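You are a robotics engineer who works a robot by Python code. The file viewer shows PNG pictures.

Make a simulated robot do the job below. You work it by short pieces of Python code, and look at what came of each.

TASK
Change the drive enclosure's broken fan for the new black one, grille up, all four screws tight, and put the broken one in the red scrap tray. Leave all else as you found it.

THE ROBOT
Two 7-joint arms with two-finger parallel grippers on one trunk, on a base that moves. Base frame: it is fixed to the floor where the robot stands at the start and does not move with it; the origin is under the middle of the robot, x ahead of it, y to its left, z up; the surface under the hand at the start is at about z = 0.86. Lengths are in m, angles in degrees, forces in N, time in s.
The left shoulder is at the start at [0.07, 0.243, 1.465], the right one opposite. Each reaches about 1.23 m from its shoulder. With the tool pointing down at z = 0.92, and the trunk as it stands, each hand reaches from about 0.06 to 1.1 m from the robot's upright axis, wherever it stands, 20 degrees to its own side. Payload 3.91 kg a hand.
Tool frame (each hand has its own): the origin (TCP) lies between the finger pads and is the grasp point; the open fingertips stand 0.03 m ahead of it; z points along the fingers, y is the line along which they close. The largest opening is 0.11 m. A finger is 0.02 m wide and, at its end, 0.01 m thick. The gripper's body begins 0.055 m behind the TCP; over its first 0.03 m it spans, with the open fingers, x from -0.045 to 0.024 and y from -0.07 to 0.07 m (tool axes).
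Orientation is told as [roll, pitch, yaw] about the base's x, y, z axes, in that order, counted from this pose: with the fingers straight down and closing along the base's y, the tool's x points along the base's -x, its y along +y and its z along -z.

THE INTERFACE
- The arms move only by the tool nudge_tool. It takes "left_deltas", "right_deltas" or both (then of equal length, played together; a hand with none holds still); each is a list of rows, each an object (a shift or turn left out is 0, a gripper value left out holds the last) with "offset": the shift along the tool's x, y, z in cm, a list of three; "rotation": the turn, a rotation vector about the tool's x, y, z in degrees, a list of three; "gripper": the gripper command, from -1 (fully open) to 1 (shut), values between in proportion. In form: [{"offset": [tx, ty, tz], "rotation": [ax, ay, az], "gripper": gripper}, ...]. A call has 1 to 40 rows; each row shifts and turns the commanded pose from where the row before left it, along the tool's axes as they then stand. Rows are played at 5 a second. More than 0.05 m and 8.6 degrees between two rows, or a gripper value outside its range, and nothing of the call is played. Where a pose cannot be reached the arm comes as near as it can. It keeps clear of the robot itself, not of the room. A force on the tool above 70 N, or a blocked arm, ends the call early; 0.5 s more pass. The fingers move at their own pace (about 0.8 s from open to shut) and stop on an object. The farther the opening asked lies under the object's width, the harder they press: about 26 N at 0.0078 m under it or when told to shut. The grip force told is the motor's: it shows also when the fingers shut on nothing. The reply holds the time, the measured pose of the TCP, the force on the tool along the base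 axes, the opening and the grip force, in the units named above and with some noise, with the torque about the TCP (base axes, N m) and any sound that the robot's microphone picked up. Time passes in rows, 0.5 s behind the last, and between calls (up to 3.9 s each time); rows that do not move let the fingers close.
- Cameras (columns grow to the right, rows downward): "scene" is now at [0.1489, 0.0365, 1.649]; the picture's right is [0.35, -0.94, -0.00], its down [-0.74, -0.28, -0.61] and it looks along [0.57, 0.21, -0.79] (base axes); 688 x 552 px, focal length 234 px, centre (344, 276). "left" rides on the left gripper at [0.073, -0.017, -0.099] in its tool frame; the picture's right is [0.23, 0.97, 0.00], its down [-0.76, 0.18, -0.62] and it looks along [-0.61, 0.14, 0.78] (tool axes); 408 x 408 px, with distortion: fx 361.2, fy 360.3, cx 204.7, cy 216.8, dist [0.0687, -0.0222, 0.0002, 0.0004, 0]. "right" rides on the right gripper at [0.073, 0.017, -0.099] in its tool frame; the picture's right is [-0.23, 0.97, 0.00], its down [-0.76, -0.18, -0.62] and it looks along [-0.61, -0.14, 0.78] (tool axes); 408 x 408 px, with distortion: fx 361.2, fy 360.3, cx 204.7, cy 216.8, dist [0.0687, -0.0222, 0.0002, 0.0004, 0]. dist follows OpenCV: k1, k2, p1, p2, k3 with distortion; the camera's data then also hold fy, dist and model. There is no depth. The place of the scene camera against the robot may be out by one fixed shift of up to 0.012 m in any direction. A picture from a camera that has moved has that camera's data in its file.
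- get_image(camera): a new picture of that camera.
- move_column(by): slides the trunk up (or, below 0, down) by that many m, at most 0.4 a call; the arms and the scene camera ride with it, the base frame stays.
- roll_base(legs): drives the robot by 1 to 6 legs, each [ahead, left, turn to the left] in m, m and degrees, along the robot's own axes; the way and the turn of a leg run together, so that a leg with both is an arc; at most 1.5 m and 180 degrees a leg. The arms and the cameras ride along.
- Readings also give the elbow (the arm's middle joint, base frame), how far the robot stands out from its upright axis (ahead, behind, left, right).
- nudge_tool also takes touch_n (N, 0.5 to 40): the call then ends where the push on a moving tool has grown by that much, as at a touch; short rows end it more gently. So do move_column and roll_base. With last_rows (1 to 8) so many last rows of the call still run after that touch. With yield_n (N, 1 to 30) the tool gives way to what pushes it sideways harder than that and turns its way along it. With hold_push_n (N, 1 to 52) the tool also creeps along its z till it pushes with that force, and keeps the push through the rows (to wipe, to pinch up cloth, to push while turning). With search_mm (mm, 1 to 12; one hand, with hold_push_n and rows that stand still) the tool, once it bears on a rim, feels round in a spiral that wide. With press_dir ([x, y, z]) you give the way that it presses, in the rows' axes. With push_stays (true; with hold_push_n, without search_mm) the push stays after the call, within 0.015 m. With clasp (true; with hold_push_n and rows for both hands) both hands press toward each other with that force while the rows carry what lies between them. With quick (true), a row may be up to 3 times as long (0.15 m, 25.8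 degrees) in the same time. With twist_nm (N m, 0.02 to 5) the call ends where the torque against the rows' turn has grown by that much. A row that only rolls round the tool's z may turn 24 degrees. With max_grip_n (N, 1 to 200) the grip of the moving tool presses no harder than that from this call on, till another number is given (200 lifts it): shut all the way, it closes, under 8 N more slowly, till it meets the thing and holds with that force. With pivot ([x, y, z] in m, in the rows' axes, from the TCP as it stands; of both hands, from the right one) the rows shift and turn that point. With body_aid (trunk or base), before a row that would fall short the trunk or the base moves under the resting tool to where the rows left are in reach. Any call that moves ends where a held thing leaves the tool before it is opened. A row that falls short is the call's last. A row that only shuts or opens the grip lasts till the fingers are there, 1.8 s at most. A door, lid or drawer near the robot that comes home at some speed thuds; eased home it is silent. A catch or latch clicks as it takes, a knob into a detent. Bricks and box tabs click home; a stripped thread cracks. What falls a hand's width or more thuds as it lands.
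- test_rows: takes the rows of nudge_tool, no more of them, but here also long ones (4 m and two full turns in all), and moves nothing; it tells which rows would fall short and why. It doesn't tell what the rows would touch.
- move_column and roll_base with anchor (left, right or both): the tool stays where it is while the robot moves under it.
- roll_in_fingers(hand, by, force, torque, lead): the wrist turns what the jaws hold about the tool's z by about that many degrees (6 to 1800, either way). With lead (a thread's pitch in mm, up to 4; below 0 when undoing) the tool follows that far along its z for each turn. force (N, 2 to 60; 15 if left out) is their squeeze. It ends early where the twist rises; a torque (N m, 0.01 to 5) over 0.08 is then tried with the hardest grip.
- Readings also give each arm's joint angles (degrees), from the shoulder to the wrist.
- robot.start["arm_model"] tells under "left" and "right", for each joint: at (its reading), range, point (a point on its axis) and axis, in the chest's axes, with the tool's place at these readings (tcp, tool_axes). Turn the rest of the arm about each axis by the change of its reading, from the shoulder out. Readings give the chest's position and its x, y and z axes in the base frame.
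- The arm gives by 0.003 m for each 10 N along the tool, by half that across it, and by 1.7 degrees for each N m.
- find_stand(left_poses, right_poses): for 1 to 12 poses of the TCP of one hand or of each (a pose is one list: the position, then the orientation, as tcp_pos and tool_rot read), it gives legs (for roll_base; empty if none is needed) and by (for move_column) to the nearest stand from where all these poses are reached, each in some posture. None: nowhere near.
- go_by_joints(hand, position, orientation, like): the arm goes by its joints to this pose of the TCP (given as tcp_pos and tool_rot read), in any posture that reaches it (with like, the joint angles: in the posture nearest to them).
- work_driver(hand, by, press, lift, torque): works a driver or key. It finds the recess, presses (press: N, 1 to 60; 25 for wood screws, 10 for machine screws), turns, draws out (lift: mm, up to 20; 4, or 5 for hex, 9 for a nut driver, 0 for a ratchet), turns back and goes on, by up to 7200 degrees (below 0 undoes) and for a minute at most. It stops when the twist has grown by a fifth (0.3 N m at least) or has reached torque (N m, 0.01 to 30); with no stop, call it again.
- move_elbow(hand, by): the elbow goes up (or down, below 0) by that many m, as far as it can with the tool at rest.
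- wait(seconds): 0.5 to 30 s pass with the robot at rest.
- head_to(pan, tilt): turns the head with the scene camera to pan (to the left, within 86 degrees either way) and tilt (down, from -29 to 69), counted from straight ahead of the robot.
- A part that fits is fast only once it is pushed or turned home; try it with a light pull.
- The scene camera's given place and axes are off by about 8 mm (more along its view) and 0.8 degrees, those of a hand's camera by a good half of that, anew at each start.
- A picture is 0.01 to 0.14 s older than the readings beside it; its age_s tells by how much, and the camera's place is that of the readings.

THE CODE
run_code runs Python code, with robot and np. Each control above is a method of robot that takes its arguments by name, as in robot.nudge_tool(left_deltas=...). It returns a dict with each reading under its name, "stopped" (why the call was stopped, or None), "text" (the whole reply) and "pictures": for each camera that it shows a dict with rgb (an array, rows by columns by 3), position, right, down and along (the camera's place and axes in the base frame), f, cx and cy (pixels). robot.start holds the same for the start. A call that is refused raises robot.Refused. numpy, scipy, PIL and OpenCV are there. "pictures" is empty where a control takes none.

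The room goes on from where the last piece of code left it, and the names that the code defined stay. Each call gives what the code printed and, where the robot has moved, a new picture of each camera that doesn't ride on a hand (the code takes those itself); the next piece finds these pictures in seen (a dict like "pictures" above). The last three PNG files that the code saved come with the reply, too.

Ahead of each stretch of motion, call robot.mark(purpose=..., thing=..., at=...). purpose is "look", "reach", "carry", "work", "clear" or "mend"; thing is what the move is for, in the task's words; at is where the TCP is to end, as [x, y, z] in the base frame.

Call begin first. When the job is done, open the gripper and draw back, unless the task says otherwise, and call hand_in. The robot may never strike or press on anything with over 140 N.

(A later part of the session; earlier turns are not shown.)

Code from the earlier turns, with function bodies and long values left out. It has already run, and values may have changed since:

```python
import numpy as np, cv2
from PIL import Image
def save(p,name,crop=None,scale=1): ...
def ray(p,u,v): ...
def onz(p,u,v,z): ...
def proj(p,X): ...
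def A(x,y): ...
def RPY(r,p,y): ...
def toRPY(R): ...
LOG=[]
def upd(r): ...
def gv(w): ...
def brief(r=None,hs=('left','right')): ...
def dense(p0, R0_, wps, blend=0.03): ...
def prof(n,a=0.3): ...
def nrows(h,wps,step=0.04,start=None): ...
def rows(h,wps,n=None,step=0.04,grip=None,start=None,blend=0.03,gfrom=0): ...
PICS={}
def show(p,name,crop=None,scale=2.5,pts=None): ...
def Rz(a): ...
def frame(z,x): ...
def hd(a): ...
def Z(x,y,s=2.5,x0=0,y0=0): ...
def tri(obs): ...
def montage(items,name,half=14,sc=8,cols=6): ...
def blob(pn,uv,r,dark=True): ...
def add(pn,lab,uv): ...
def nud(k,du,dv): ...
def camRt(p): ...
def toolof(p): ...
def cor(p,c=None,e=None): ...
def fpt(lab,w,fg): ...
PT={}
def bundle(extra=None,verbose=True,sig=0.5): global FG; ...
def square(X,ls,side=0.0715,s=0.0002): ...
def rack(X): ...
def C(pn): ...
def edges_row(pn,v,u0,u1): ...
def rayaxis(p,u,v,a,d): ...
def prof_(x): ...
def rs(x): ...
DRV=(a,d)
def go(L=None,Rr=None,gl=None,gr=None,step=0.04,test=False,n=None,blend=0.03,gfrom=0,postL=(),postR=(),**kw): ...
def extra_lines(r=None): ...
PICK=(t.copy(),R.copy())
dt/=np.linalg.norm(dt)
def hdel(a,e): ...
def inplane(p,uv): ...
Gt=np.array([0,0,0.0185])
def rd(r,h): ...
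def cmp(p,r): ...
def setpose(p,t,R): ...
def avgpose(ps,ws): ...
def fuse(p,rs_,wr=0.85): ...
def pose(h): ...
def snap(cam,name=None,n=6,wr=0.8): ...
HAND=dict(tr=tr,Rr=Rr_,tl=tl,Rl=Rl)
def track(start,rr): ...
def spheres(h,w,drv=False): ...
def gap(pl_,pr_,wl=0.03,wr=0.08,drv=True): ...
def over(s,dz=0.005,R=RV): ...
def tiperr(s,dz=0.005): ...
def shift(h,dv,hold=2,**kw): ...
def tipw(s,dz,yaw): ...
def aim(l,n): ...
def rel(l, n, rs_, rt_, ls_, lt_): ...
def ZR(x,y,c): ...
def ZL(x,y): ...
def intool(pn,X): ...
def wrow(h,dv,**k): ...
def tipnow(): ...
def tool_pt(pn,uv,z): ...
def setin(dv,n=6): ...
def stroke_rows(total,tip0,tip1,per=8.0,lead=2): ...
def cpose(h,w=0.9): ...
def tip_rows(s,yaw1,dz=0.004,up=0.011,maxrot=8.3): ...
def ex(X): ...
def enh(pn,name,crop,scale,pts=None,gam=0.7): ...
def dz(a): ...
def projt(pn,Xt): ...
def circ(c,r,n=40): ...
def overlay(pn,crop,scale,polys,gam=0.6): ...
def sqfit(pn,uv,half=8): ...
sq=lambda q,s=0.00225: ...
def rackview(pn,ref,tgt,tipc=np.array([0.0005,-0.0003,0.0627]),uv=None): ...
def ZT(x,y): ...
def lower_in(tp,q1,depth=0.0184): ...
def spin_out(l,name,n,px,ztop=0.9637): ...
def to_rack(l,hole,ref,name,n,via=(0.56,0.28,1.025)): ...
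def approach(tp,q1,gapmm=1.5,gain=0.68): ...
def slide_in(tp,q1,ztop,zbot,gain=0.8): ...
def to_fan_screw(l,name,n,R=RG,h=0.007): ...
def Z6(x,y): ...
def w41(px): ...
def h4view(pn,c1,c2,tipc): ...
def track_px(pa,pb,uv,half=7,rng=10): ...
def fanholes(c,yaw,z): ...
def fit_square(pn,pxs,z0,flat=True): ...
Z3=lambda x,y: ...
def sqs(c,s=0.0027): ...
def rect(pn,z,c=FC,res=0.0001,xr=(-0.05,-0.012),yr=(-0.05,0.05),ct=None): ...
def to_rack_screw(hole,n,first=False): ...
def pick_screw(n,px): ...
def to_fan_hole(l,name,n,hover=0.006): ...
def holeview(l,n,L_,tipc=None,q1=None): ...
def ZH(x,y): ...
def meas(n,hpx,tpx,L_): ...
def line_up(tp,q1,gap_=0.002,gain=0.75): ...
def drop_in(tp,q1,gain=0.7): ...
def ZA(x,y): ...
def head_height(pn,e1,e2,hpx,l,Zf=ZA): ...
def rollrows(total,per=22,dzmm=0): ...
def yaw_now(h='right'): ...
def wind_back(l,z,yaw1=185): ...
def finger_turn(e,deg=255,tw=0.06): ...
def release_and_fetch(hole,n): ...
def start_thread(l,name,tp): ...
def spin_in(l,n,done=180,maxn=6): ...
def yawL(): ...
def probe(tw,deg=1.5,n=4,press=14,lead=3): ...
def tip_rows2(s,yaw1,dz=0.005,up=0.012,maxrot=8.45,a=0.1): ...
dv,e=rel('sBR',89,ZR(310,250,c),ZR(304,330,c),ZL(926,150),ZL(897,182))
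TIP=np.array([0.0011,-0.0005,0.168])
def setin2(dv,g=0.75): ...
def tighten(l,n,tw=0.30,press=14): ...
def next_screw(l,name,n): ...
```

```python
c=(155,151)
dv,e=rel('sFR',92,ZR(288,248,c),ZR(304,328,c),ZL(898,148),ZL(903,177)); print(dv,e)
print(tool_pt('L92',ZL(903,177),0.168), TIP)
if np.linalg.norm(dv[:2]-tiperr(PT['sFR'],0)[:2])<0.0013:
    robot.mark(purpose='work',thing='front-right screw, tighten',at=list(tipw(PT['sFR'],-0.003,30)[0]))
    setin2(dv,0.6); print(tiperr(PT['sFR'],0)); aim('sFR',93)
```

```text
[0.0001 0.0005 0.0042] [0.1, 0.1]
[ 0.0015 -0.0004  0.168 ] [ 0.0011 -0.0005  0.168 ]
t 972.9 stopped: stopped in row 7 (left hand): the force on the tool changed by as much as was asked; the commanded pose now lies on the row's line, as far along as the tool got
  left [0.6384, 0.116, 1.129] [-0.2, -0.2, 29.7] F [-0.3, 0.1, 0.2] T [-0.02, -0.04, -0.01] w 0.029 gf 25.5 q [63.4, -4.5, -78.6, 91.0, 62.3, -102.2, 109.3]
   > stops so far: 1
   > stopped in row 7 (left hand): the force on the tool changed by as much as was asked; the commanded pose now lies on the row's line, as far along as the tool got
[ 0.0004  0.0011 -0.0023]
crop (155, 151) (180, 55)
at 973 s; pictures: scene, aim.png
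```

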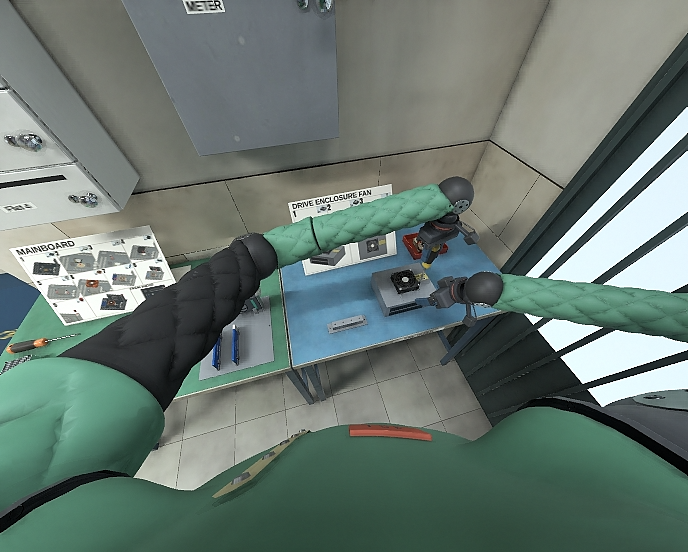

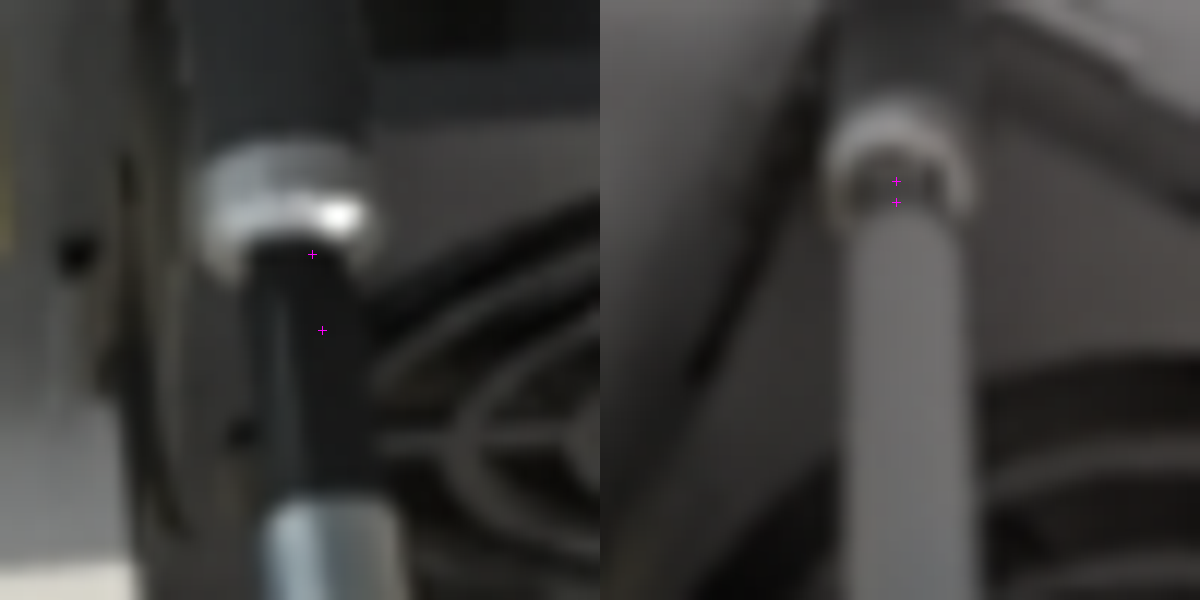

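```python
TIP=np.array([0.0013,-0.0004,0.168])
r=tighten('sFR',94)
```

```text
t 981.8 stopped: stopped in row 29 (left hand): the torque grew by the amount asked; the commanded pose is now the measured one
  left [0.6388, 0.1135, 1.1275] [-0.4, -0.2, -147.2] F [-0.6, 0.1, 0.7] T [0.01, 0.11, -0.02] w 0.029 gf 26.0 q [76.5, -3.8, -91.8, 90.5, 76.3, -89.3, -62.6]
   > stops so far: 1
   > stopped in row 29 (left hand): the torque grew by the amount asked; the commanded pose is now the measured one
turned 176.9 tip [ 0.0005  0.0015 -0.0038]
crop (154, 151) (180, 55)
at 982 s; pictures: scene, aim.png
```

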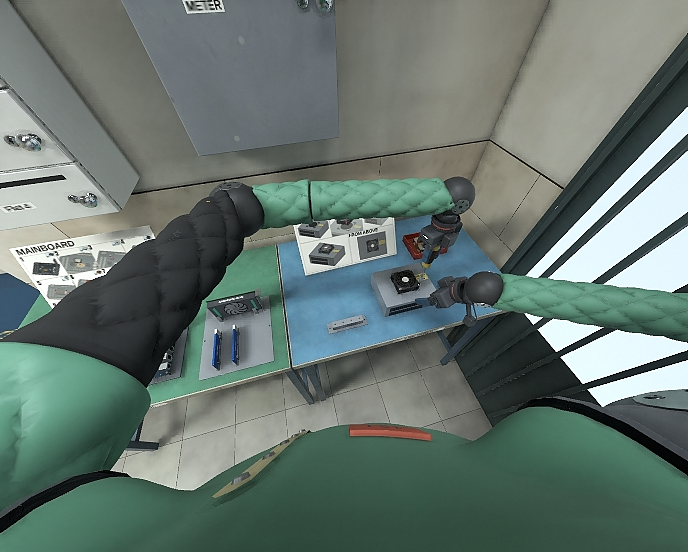

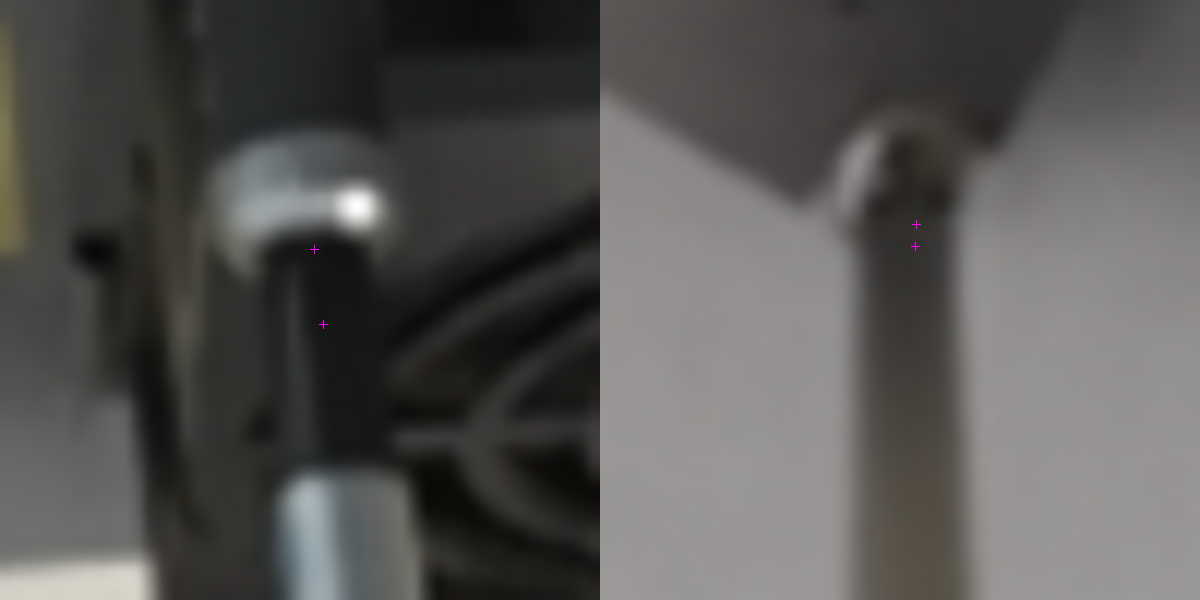

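```python
next_screw('sBL','back-left screw',95)
```

```text
28 8.20376210631459
gap 0.051349654206098355
t 987.5 stopped: None
  left [0.6851, 0.204, 1.1371] [-0.4, -0.4, 29.5] F [0.7, -0.7, -0.9] T [0.01, 0.01, -0.03] w 0.029 gf 25.6 q [65.8, 3.4, -77.6, 93.0, 65.0, -100.6, 103.9]
   > stops so far: 1
[ 0.0003 -0.0002  0.0057]
crop (237, 183) (180, 55)
at 988 s; pictures: scene, aim.png
```

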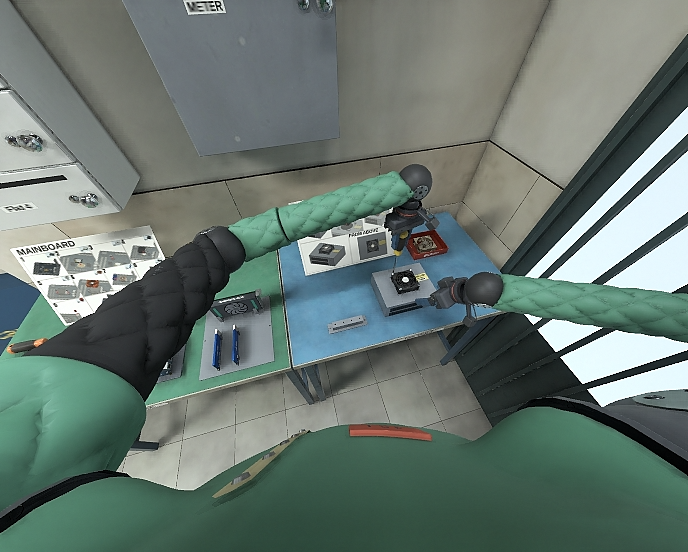

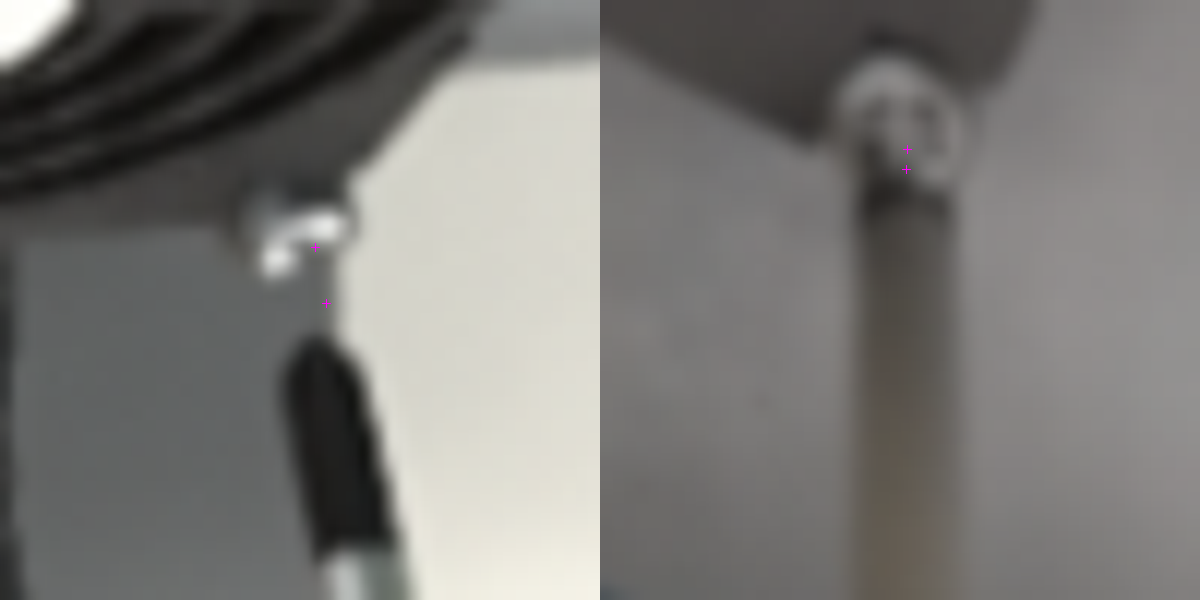

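```python
c=(237,183)
dv,e=rel('sBL',95,ZR(298,245,c),ZR(314,330,c),ZL(900,128),ZL(901,168)); print(dv,e)
print(tool_pt('L95',ZL(901,168),0.168), TIP)
if np.linalg.norm(dv[:2]-tiperr(PT['sBL'],0)[:2])<0.0013:
    robot.mark(purpose='work',thing='back-left screw, tighten',at=list(tipw(PT['sBL'],-0.003,30)[0]))
    setin2(dv,0.6); print(tiperr(PT['sBL'],0)); aim('sBL',96)
```

```text
[0.0004 0.0004 0.0059] [0.1, 0.1]
[ 0.0019 -0.0006  0.168 ] [ 0.0013 -0.0004  0.168 ]
t 989.9 stopped: stopped in row 9 (left hand): the force on the tool changed by as much as was asked; the commanded pose now lies on the row's line, as far along as the tool got
  left [0.6873, 0.2033, 1.1284] [-0.1, -0.3, 29.5] F [-1.3, 0.6, -1.3] T [0.03, 0.12, 0.0] w 0.029 gf 25.5 q [65.3, 3.3, -77.9, 92.4, 64.6, -100.2, 103.5]
   > stops so far: 1
   > stopped in row 9 (left hand): the force on the tool changed by as much as was asked; the commanded pose now lies on the row's line, as far along as the tool got
[ 0.0018 -0.0003 -0.003 ]
crop (237, 183) (180, 55)
at 990 s; pictures: scene, aim.png
```

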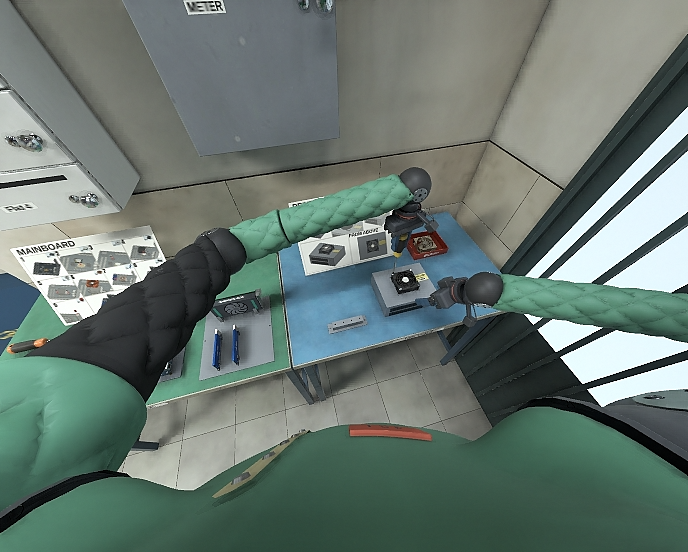

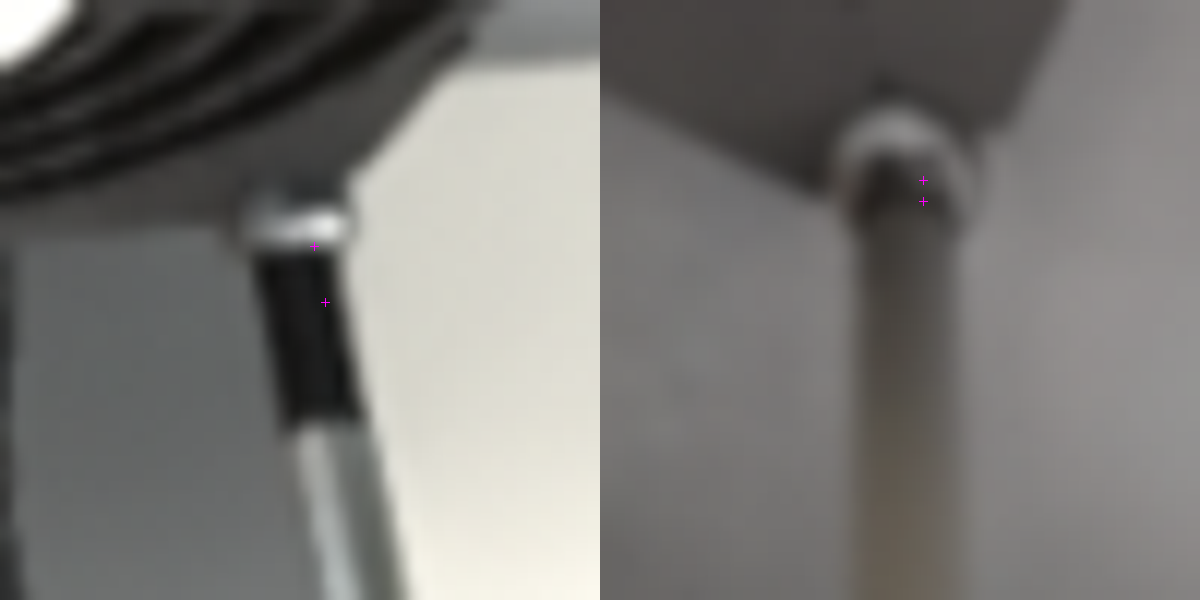

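```python
TIP=np.array([0.0016,-0.0005,0.168])
r=tighten('sBL',97)
```

```text
t 998.2 stopped: stopped in row 21 (left hand): the torque grew by the amount asked; the commanded pose is now the measured one
  left [0.6851, 0.1999, 1.128] [-0.3, 0.2, -102.7] F [-0.7, 0.8, 0.2] T [0.0, 0.1, 0.02] w 0.029 gf 26.2 q [74.7, 4.1, -88.3, 92.0, 74.6, -90.9, -25.1]
   > stops so far: 1
   > stopped in row 21 (left hand): the torque grew by the amount asked; the commanded pose is now the measured one
turned 132.2 tip [-0.0013 -0.0005 -0.0034]
crop (237, 183) (180, 55)
at 998 s; pictures: scene, aim.png
```

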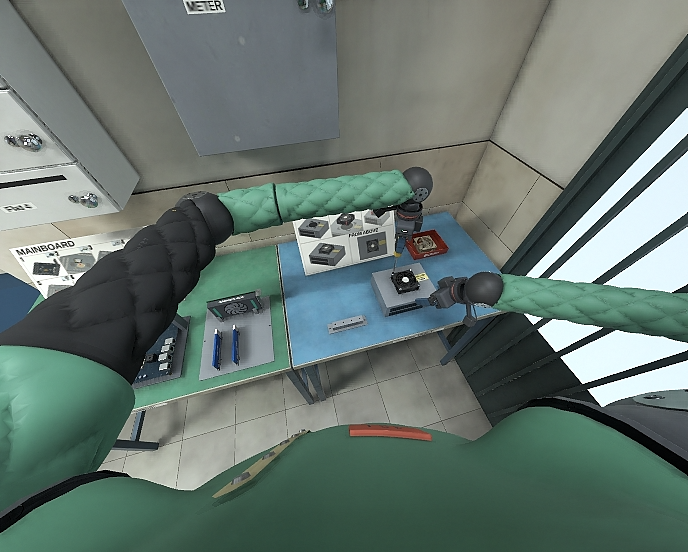

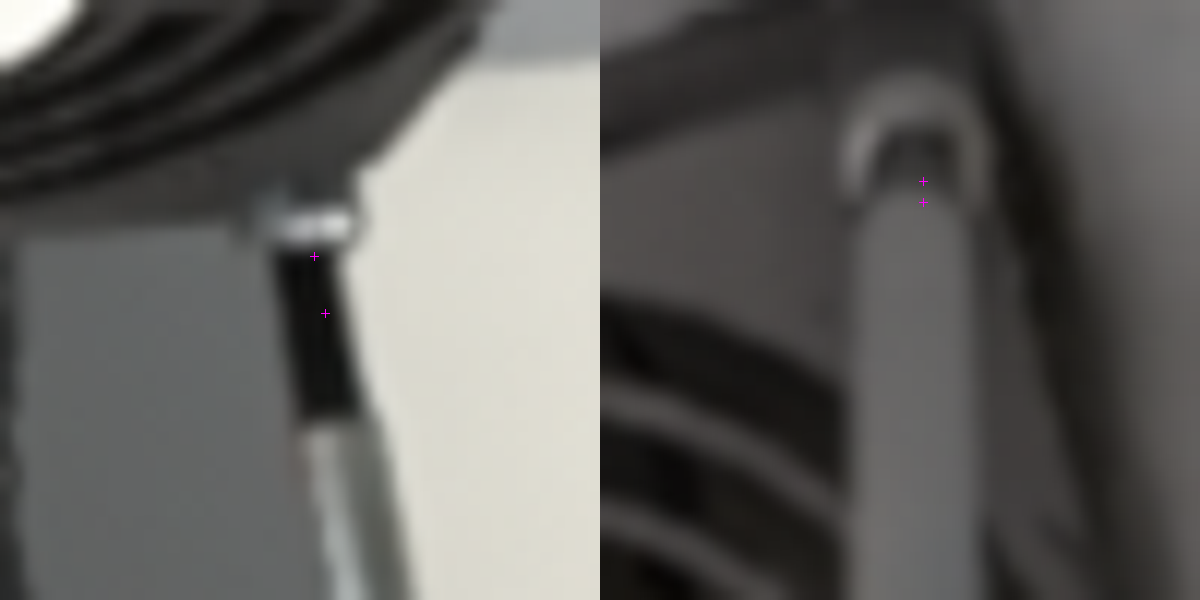

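```python
r=probe(0.31,deg=2.2,n=18,press=14); extra_lines(); brief(hs=['left'])
```

```text
tw 0.31 turned 5.0 yaw -107.7 z 1.128 F [-0.5, -0.1, 0.3] T [-0.01, 0.11, 0.03] | stopped in row 7 (left hand): the torque grew by the amount 
   > stops so far: 1
   > stopped in row 7 (left hand): the torque grew by the amount asked; the commanded pose is now the measured one
t 1000.1 stopped: stopped in row 7 (left hand): the torque grew by the amount asked; the commanded pose is now the measured one
  left [0.6848, 0.1999, 1.128] [-0.4, 0.0, -107.7] F [-0.5, -0.1, 0.3] T [-0.01, 0.11, 0.03] w 0.029 gf 25.6 q [74.9, 4.1, -88.6, 92.1, 74.8, -90.7, -30.2]
at 1000 s; pictures: scene
```

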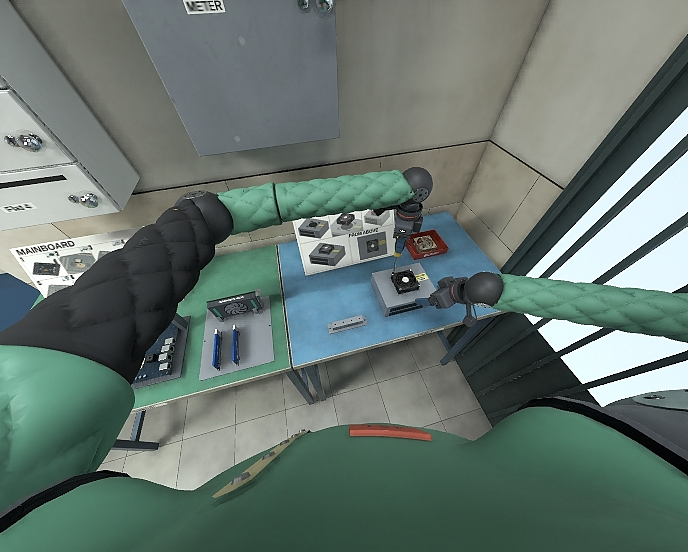

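```python
print(HAND if not isinstance(HAND,dict) else {k:(np.round(v,4).tolist() if np.ndim(v)<2 else toRPY(v)) for k,v in HAND.items()})
print('PICK',PICK if not isinstance(PICK,tuple) else (PICK[0],toRPY(PICK[1])))
print('dt',dt,'Gt',Gt,'DRV',DRV)
for i,r in enumerate(LOG[:13]):
    print(i,r['text'].split('\n')[0],'L',np.round(r['left_tcp_pos'],4),r['left_tool_rot'],r['left_grip_width'],r['left_joint angles'] if 'left_joint angles' in r else '','\n     R',np.round(r['right_tcp_pos'],4),r['right_tool_rot'],r['right_grip_width'],r['right_ft_force'],r.get('right_joint angles'),(r['stopped'] or '')[:50])
print(sorted(PICS.keys())[:10], [k for k in PICS if k[0] not in 'LR'])
```

```text
{'tr': [0.5571, 0.4051, 1.0661], 'Rr': array([  0.3,  47.2, -59.4]), 'tl': [0.536, 0.4414, 1.0876], 'Rl': array([-40.1,   0. ,  30.1])}
PICK (array([0.5241, 0.5019, 0.89  ]), array([ 0.0568,  0.2352, 21.1812]))
dt [ 0.9988  0.     -0.0487] Gt [0.     0.     0.0185] DRV (array([0.6398, 0.5484, 0.8627]), array([-0.9297, -0.3645,  0.0528]))
0 t: 3.2 L [0.5271 0.4792 0.9922] [0.2, -0.1, 20.0] 0.0653 [24.2, 78.7, -52.2, 121.4, 65.3, -72.7, 62.5] 
     R [0.657  0.1094 1.0356] [-0.3, -0.3, 17.6] 0.0653 [-0.7, 0.1, 0.1] [43.8, 13.2, -61.5, 102.0, 45.9, -108.8, 51.6] stopped in row 14 (right hand): the arm was blocke
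1 t: 5.7 L [0.5157 0.3969 1.172 ] [0.0, -0.4, -5.1] 0.0653 [35.8, 78.0, -44.8, 134.7, 76.5, -90.7, 47.3] 
     R [0.6567 0.1098 1.0359] [-0.2, -0.4, 17.4] 0.0653 [-0.2, -0.7, -0.2] [43.8, 13.2, -61.5, 102.0, 45.8, -108.8, 51.7] 
2 t: 7.3 L [0.5171 0.3978 1.171 ] [0.0, -0.4, -5.1] 0.0653 [35.8, 78.0, -44.8, 134.6, 76.6, -90.7, 47.2] 
     R [0.6568 0.1099 1.0358] [-0.2, -0.4, 17.4] 0.0653 [-0.7, -0.3, 0.1] [43.8, 13.2, -61.5, 102.0, 45.8, -108.8, 51.7] 
3 t: 10.4 L [0.43   0.8198 1.1724] [0.1, -0.4, 4.9] 0.0653 [35.9, 77.9, -44.8, 134.7, 76.5, -90.9, 47.4] 
     R [0.6193 0.5612 1.0363] [-0.3, -0.4, 27.4] 0.0653 [0.2, 0.4, -0.2] [43.8, 13.3, -61.5, 102.1, 45.9, -108.8, 51.6] 
4 t: 12.3 L [0.4314 0.823  1.1722] [0.0, -0.4, 4.9] 0.0653 [35.8, 77.9, -44.8, 134.7, 76.5, -90.7, 47.4] 
     R [0.6186 0.5642 1.036 ] [-0.4, -0.4, 27.4] 0.0653 [0.0, 0.6, -0.2] [43.8, 13.2, -61.5, 102.0, 45.8, -108.8, 51.7] 
5 t: 14.9 L [0.4314 0.8227 1.1723] [0.0, -0.4, 4.9] 0.0653 [35.8, 77.9, -44.9, 134.5, 76.5, -90.6, 47.2] 
     R [0.477  0.4813 0.9864] [-0.1, -0.1, 20.7] 0.0653 [-0.6, -0.1, 0.5] [40.6, 24.3, -73.6, 119.3, 46.7, -103.5, 72.0] 
6 t: 16.6 L [0.4315 0.8228 1.1722] [0.0, -0.4, 4.9] 0.0653 [35.9, 77.9, -44.8, 134.6, 76.6, -90.7, 47.2] 
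     R [0.5235 0.5022 0.8968] [0.2, -0.1, 21.2] 0.0525 [0.7, 0.7, -0.7] [39.5, 22.7, -75.6, 107.6, 43.7, -94.7, 65.2] 
7 t: 17.6 L [0.4315 0.8229 1.1722] [0.0, -0.4, 4.9] 0.0653 [35.9, 77.9, -44.8, 134.6, 76.6, -90.7, 47.2] 
     R [0.5238 0.5023 0.8923] [-0.3, 0.4, 21.2] 0.0525 [1.1, 0.4, -0.5] [39.4, 22.4, -75.9, 106.7, 43.4, -94.7, 65.0] 
8 t: 18.6 L [0.4314 0.8226 1.1724] [0.0, -0.4, 4.9] 0.0653 [35.9, 77.9, -44.8, 134.5, 76.6, -90.7, 47.2] 
     R [0.5241 0.5016 0.8912] [0.0, 0.3, 21.3] 0.0271 [0.1, -1.0, 2.0] [39.3, 22.6, -75.8, 106.7, 43.5, -94.3, 64.8] 
9 t: 24.2 L [0.5066 0.4968 1.1555] [-39.9, 0.4, 29.9] 0.0653 [30.3, 45.1, -46.5, 137.3, 58.3, -72.7, 89.9] 
     R [0.558  0.4073 1.0663] [0.2, 47.1, -59.7] 0.0271 [0.1, 0.0, -0.8] [20.9, 29.3, -34.7, 117.3, 80.0, -88.4, 124.6] 
10 t: 26.1 L [0.5327 0.4434 1.086 ] [-40.0, -0.1, 29.9] 0.0502 [28.1, 38.1, -51.8, 130.6, 49.7, -70.4, 88.1] 
     R [0.5581 0.4068 1.0663] [0.2, 47.1, -59.7] 0.0271 [0.0, 0.3, -0.7] [20.9, 29.3, -34.7, 117.3, 79.9, -88.4, 124.6] 
11 t: 27.7 L [0.536  0.4414 1.0876] [-40.1, 0.0, 30.1] 0.0289 [28.4, 37.7, -51.7, 130.2, 49.9, -70.5, 88.1] 
     R [0.5571 0.4051 1.0661] [0.3, 47.2, -59.4] 0.0271 [-0.1, -2.1, -1.1] [20.9, 29.3, -34.7, 117.3, 79.9, -88.4, 124.4] 
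12 t: 35.7 L [0.6191 0.1838 1.1461] [-0.4, -0.1, 0.2] 0.0289 [66.9, 3.4, -80.6, 100.2, 67.8, -100.6, 82.8] 
     R [0.5635 0.0943 1.0111] [0.1, -35.1, 34.8] 0.0903 [-0.1, 0.1, -0.3] [5.3, 75.4, -41.4, 134.4, 30.3, -47.9, 41.3] 
['L0', 'L1', 'L13', 'L14', 'L15', 'L16', 'L17', 'L18', 'L19', 'L2'] ['S1', 'S2', 'S49', 'S52']
at 1000 s; pictures: none, as the robot has not moved
```

```python
tl,Rl=pose('left'); tr,Rr_=pose('right')
Htl,HRl,Htr,HRr=HAND['tl'],HAND['Rl'],HAND['tr'],HAND['Rr']
up=[wrow('left',[0,0,0.007]),wrow('left',[0,0,0.011])]
st=track((tl,Rl),up)[-1]
Lw=[(st[0]+[-0.012,0.02,0.018],RPY(0,0,-97)),(np.array([0.585,0.36,1.135]),RPY(-18,0,-12)),(Htl,HRl)]
rwL=up+rows('left',Lw,n=24,start=st,blend=0.04)
pre=Htr-0.055*HRr[:,2]
Rw=[(np.array([0.56,0.13,1.06]),RPY(0,-20,20)),(np.array([0.585,0.29,1.135]),RPY(0,32,-45)),(pre,HRr),(Htr,HRr)]
rwR=[{} for i in range(7)]+rows('right',Rw,n=26,blend=0.025)
for x in rwR[12:]: x['gripper']=gv(0.058)
rwR+=[{},{}]; rwL+=[{} for i in range(len(rwR)-len(rwL))]
A_=track((tl,Rl),rwL); B_=track((tr,Rr_),rwR)
print(len(rwL),max(np.linalg.norm(x.get('rotation',[0,0,0])) for x in rwL+rwR),max(np.linalg.norm(x.get('offset',[0,0,0])) for x in rwL+rwR))
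for k,(a,b) in enumerate(zip(A_,B_)):
    print(k,np.round(a[0],3),'tip',np.round(a[0]+a[1]@TIP,3),'R',np.round(b[0],3),np.round(toRPY(b[1])),round(gap(a,b,wr=0.09 if k<12 else 0.058),3))
print(robot.test_rows(left_deltas=rwL,right_deltas=rwR)['text'])
```

```text
35 8.604152542431727 2.730230859553474
0 [0.685 0.2   1.135] tip [0.684 0.202 0.967] R [0.566 0.089 1.012] [  0. -35.  35.] 0.133
1 [0.685 0.2   1.146] tip [0.684 0.202 0.978] R [0.566 0.089 1.012] [  0. -35.  35.] 0.134
2 [0.684 0.201 1.147] tip [0.683 0.203 0.979] R [0.566 0.089 1.012] [  0. -35.  35.] 0.134
3 [0.682 0.204 1.15 ] tip [0.681 0.206 0.982] R [0.566 0.089 1.012] [  0. -35.  35.] 0.134
4 [0.679 0.21  1.155] tip [0.678 0.212 0.987] R [0.566 0.089 1.012] [  0. -35.  35.] 0.134
5 [0.674 0.218 1.16 ] tip [0.674 0.219 0.992] R [0.566 0.089 1.012] [  0. -35.  35.] 0.134
6 [0.669 0.227 1.162] tip [0.666 0.227 0.994] R [0.566 0.089 1.012] [  0. -35.  35.] 0.131
7 [0.662 0.237 1.16 ] tip [0.656 0.234 0.993] R [0.566 0.09  1.014] [  0. -34.  35.] 0.127
8 [0.654 0.25  1.158] tip [0.644 0.243 0.99 ] R [0.565 0.093 1.017] [  0. -33.  34.] 0.123
9 [0.645 0.264 1.155] tip [0.632 0.252 0.988] R [0.565 0.097 1.022] [  1. -32.  32.] 0.118
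10 [0.637 0.278 1.152] tip [0.621 0.26  0.986] R [0.564 0.104 1.029] [  1. -30.  30.] 0.114
11 [0.628 0.292 1.149] tip [0.611 0.268 0.984] R [0.563 0.112 1.039] [  1. -27.  27.] 0.11
12 [0.619 0.306 1.146] tip [0.601 0.277 0.982] R [0.561 0.122 1.05 ] [  0. -23.  23.] 0.102
13 [0.61  0.32  1.143] tip [0.593 0.285 0.98 ] R [0.561 0.134 1.061] [  1. -19.  18.] 0.092
14 [0.602 0.334 1.14 ] tip [0.585 0.293 0.978] R [0.563 0.148 1.068] [  3. -15.  12.] 0.08
15 [0.593 0.347 1.138] tip [0.578 0.301 0.977] R [0.565 0.162 1.075] [  5. -10.   7.] 0.071
16 [0.584 0.362 1.133] tip [0.572 0.309 0.974] R [0.567 0.176 1.082] [ 6. -5.  1.] 0.065
17 [0.575 0.376 1.126] tip [0.573 0.312 0.97 ] R [0.57  0.191 1.089] [ 7. -1. -5.] 0.069
18 [0.566 0.391 1.117] tip [0.575 0.316 0.967] R [0.572 0.205 1.095] [  8.   4. -10.] 0.078
19 [0.558 0.404 1.109] tip [0.578 0.322 0.964] R [0.574 0.22  1.102] [  8.   9. -15.] 0.09
20 [0.551 0.416 1.103] tip [0.581 0.328 0.962] R [0.576 0.234 1.109] [  7.  14. -21.] 0.092
21 [0.546 0.425 1.097] tip [0.584 0.334 0.961] R [0.579 0.249 1.116] [  6.  19. -27.] 0.09
22 [0.542 0.432 1.093] tip [0.586 0.339 0.96 ] R [0.581 0.263 1.122] [  5.  24. -33.] 0.088
23 [0.538 0.437 1.09 ] tip [0.588 0.343 0.96 ] R [0.583 0.278 1.129] [  2.  28. -39.] 0.085
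24 [0.537 0.44  1.088] tip [0.589 0.346 0.96 ] R [0.584 0.296 1.132] [  0.  33. -46.] 0.077
25 [0.536 0.441 1.088] tip [0.589 0.347 0.959] R [0.582 0.321 1.123] [  1.  38. -50.] 0.056
26 [0.536 0.441 1.088] tip [0.589 0.347 0.959] R [0.58  0.345 1.113] [  1.  42. -54.] 0.039
27 [0.536 0.441 1.088] tip [0.589 0.347 0.959] R [0.577 0.364 1.105] [  0.  46. -58.] 0.028
28 [0.536 0.441 1.088] tip [0.589 0.347 0.959] R [0.572 0.379 1.093] [  0.  47. -59.] 0.02
29 [0.536 0.441 1.088] tip [0.589 0.347 0.959] R [0.565 0.391 1.081] [  0.  47. -59.] 0.013
30 [0.536 0.441 1.088] tip [0.589 0.347 0.959] R [0.561 0.399 1.073] [  0.  47. -59.] 0.008
31 [0.536 0.441 1.088] tip [0.589 0.347 0.959] R [0.558 0.404 1.068] [  0.  47. -59.] 0.007
32 [0.536 0.441 1.088] tip [0.589 0.347 0.959] R [0.557 0.405 1.066] [  0.  47. -59.] 0.007
33 [0.536 0.441 1.088] tip [0.589 0.347 0.959] R [0.557 0.405 1.066] [  0.  47. -59.] 0.007
34 [0.536 0.441 1.088] tip [0.589 0.347 0.959] R [0.557 0.405 1.066] [  0.  47. -59.] 0.007
every row is in reach
at 1000 s; pictures: scene
```

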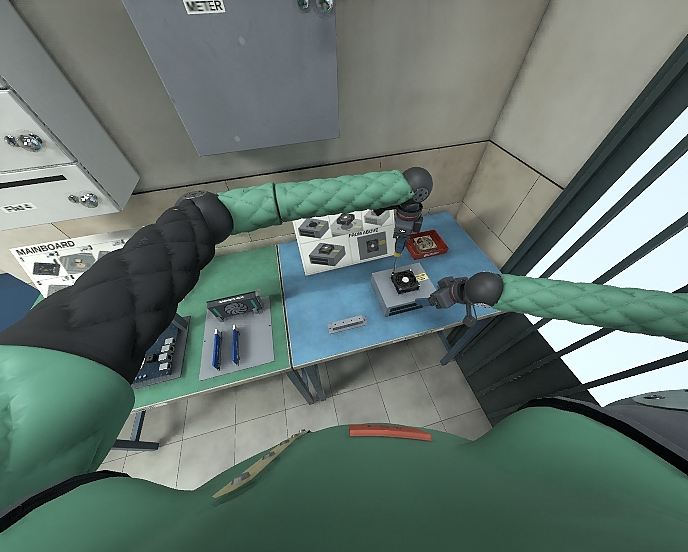

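```python
snap('right','R98')
Image.fromarray(overlay('R98',(140,100,320,240),5,[],gam=0.7)).save('b.png')
rwL=up+rows('left',Lw,n=25,start=st,blend=0.04)
rwL+=[{} for i in range(len(rwR)-len(rwL))]
print(max(np.linalg.norm(x.get('rotation',[0,0,0])) for x in rwL+rwR))
A_=track((tl,Rl),rwL); print([round(gap(a,b,wr=0.09 if k<12 else 0.058),3) for k,(a,b) in enumerate(zip(A_,B_))][12:])
robot.mark(purpose='carry',thing='screwdriver to the right hand',at=list(Htl))
r=upd(robot.nudge_tool(left_deltas=rwL,right_deltas=rwR)); brief(); extra_lines()
snap('left','L99'); snap('right','R99')
Image.fromarray(np.hstack([cv2.resize(PICS[k]['rgb'],None,fx=1.8,fy=1.8,interpolation=cv2.INTER_CUBIC) for k in ('L99','R99')])).save('a.png')
tl,Rl=pose('left'); tr,Rr_=pose('right')
print('left in right now',Rr_.T@(tl-tr),Rr_.T@Rl[:,2],'then',HRr.T@(Htl-Htr),HRr.T@HRl[:,2])
```

```text
8.259986440734453
[np.float64(0.099), np.float64(0.088), np.float64(0.075), np.float64(0.064), np.float64(0.057), np.float64(0.057), np.float64(0.063), np.float64(0.075), np.float64(0.083), np.float64(0.082), np.float64(0.081), np.float64(0.08), np.float64(0.073), np.float64(0.055), np.float64(0.039), np.float64(0.028), np.float64(0.02), np.float64(0.013), np.float64(0.008), np.float64(0.007), np.float64(0.007), np.float64(0.007), np.float64(0.007)]
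t 1007.8 stopped: None
  left [0.5358, 0.4424, 1.0866] [-40.5, -0.2, 29.7] F [0.0, -0.7, -0.1] T [-0.03, 0.03, -0.01] w 0.029 gf 25.8 q [38.3, 42.9, -63.7, 130.1, 50.6, -61.8, 94.4]
  right [0.5576, 0.4048, 1.0669] [0.2, 47.1, -59.3] F [-0.1, -0.4, -0.5] T [0.0, 0.0, 0.02] w 0.0583 gf 0.0 q [24.8, 34.2, -41.0, 117.3, 83.2, -82.0, 124.9]
   > stops so far: 1
left in right now [0.044  0.0004 0.0184] [-0.9991 -0.0088  0.0419] then [0.0443 0.0002 0.0162] [-0.9989 -0.0059  0.0471]
at 1008 s; pictures: scene, b.png, a.png
```

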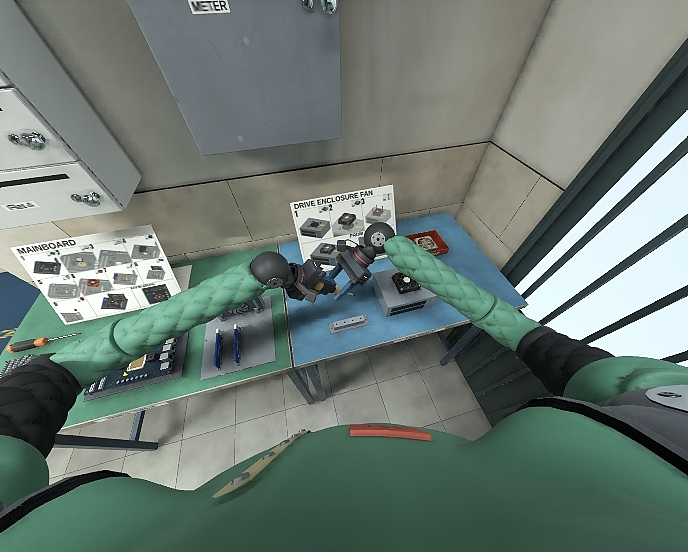

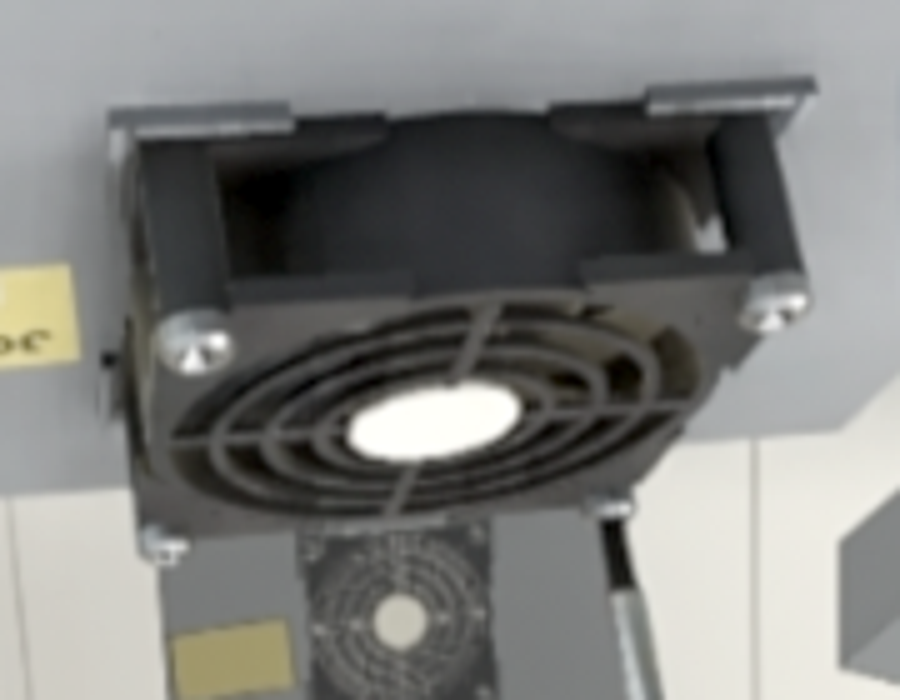

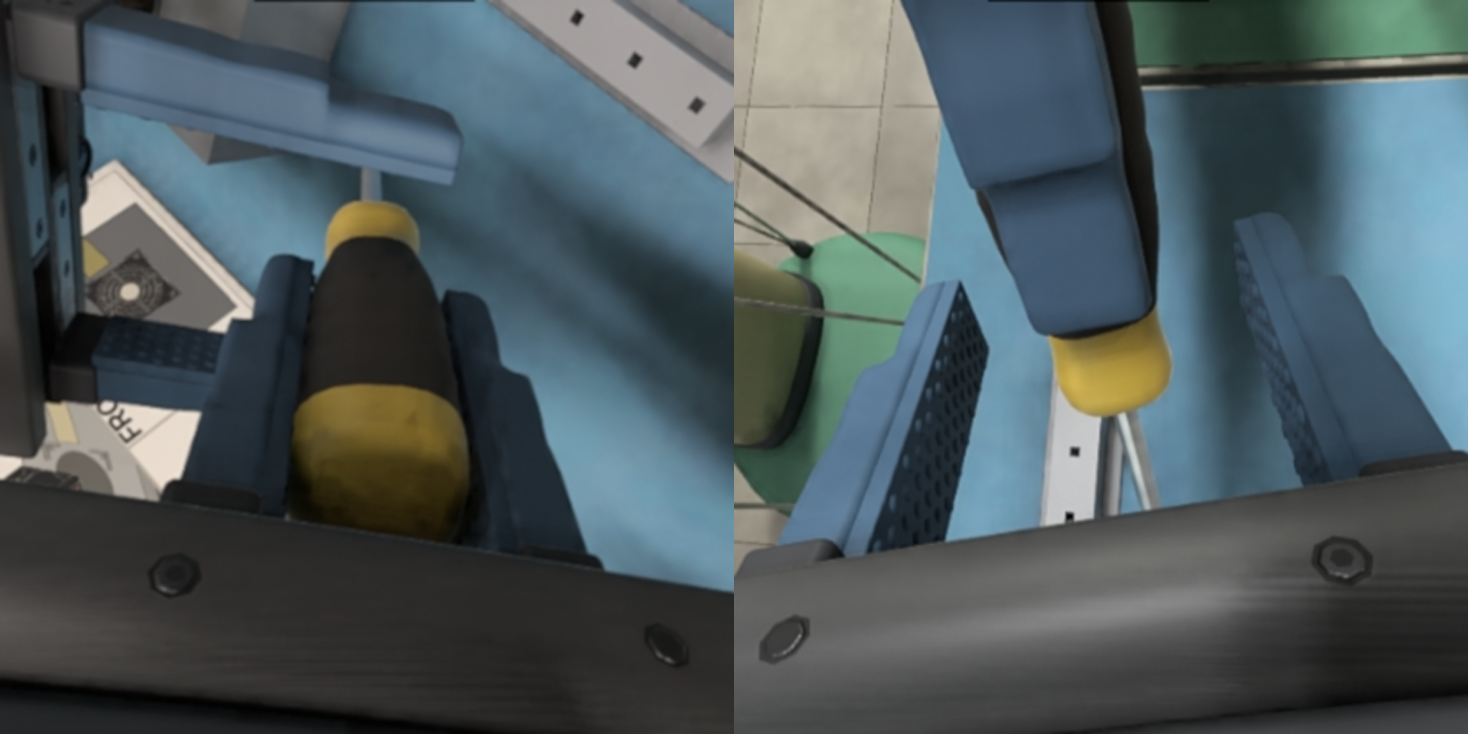

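```python
robot.mark(purpose='reach',thing='screwdriver, take over',at=list(tr+0.002*Rr_[:,2]))
r=upd(robot.nudge_tool(right_deltas=[{'offset':[0,0.02,0.17],'gripper':gv(0.04)},{'gripper':1},{}],max_grip_n=200)); brief(); extra_lines()
snap('left','L100'); snap('right','R100')
old=[k for k in PICS if k in ('R6','R7','R8','R9','L6','L7','L8','L9')]; print(old,[np.round(toolof(PICS[k])[0],3) for k in old])
Image.fromarray(np.hstack([cv2.resize(PICS[k]['rgb'],None,fx=1.8,fy=1.8,interpolation=cv2.INTER_CUBIC) for k in ('L100','R100')])).save('a.png')
```

```text
t 1008.6 stopped: None
  left [0.5359, 0.4422, 1.0863] [-40.5, -0.2, 29.7] F [1.3, -0.9, -2.2] T [0.0, 0.0, 0.04] w 0.029 gf 26.0 q [38.3, 42.9, -63.7, 130.0, 50.6, -61.8, 94.4]
  right [0.5558, 0.4057, 1.0641] [0.2, 47.1, -59.3] F [-0.3, 1.0, 0.6] T [-0.02, -0.02, -0.05] w 0.0273 gf 25.8 q [24.8, 34.1, -41.1, 117.2, 83.2, -82.0, 124.9]
   > stops so far: 1
['R6', 'R7', 'R8', 'L6', 'R9', 'L7', 'L8', 'L9'] [array([0.558, 0.407, 1.066]), array([0.558, 0.407, 1.066]), array([0.557, 0.405, 1.066]), array([0.619, 0.184, 1.146]), array([0.563, 0.094, 1.011]), array([0.616, 0.183, 1.137]), array([0.615, 0.178, 1.135]), array([0.618, 0.185, 1.131])]
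at 1009 s; pictures: scene, a.png
```

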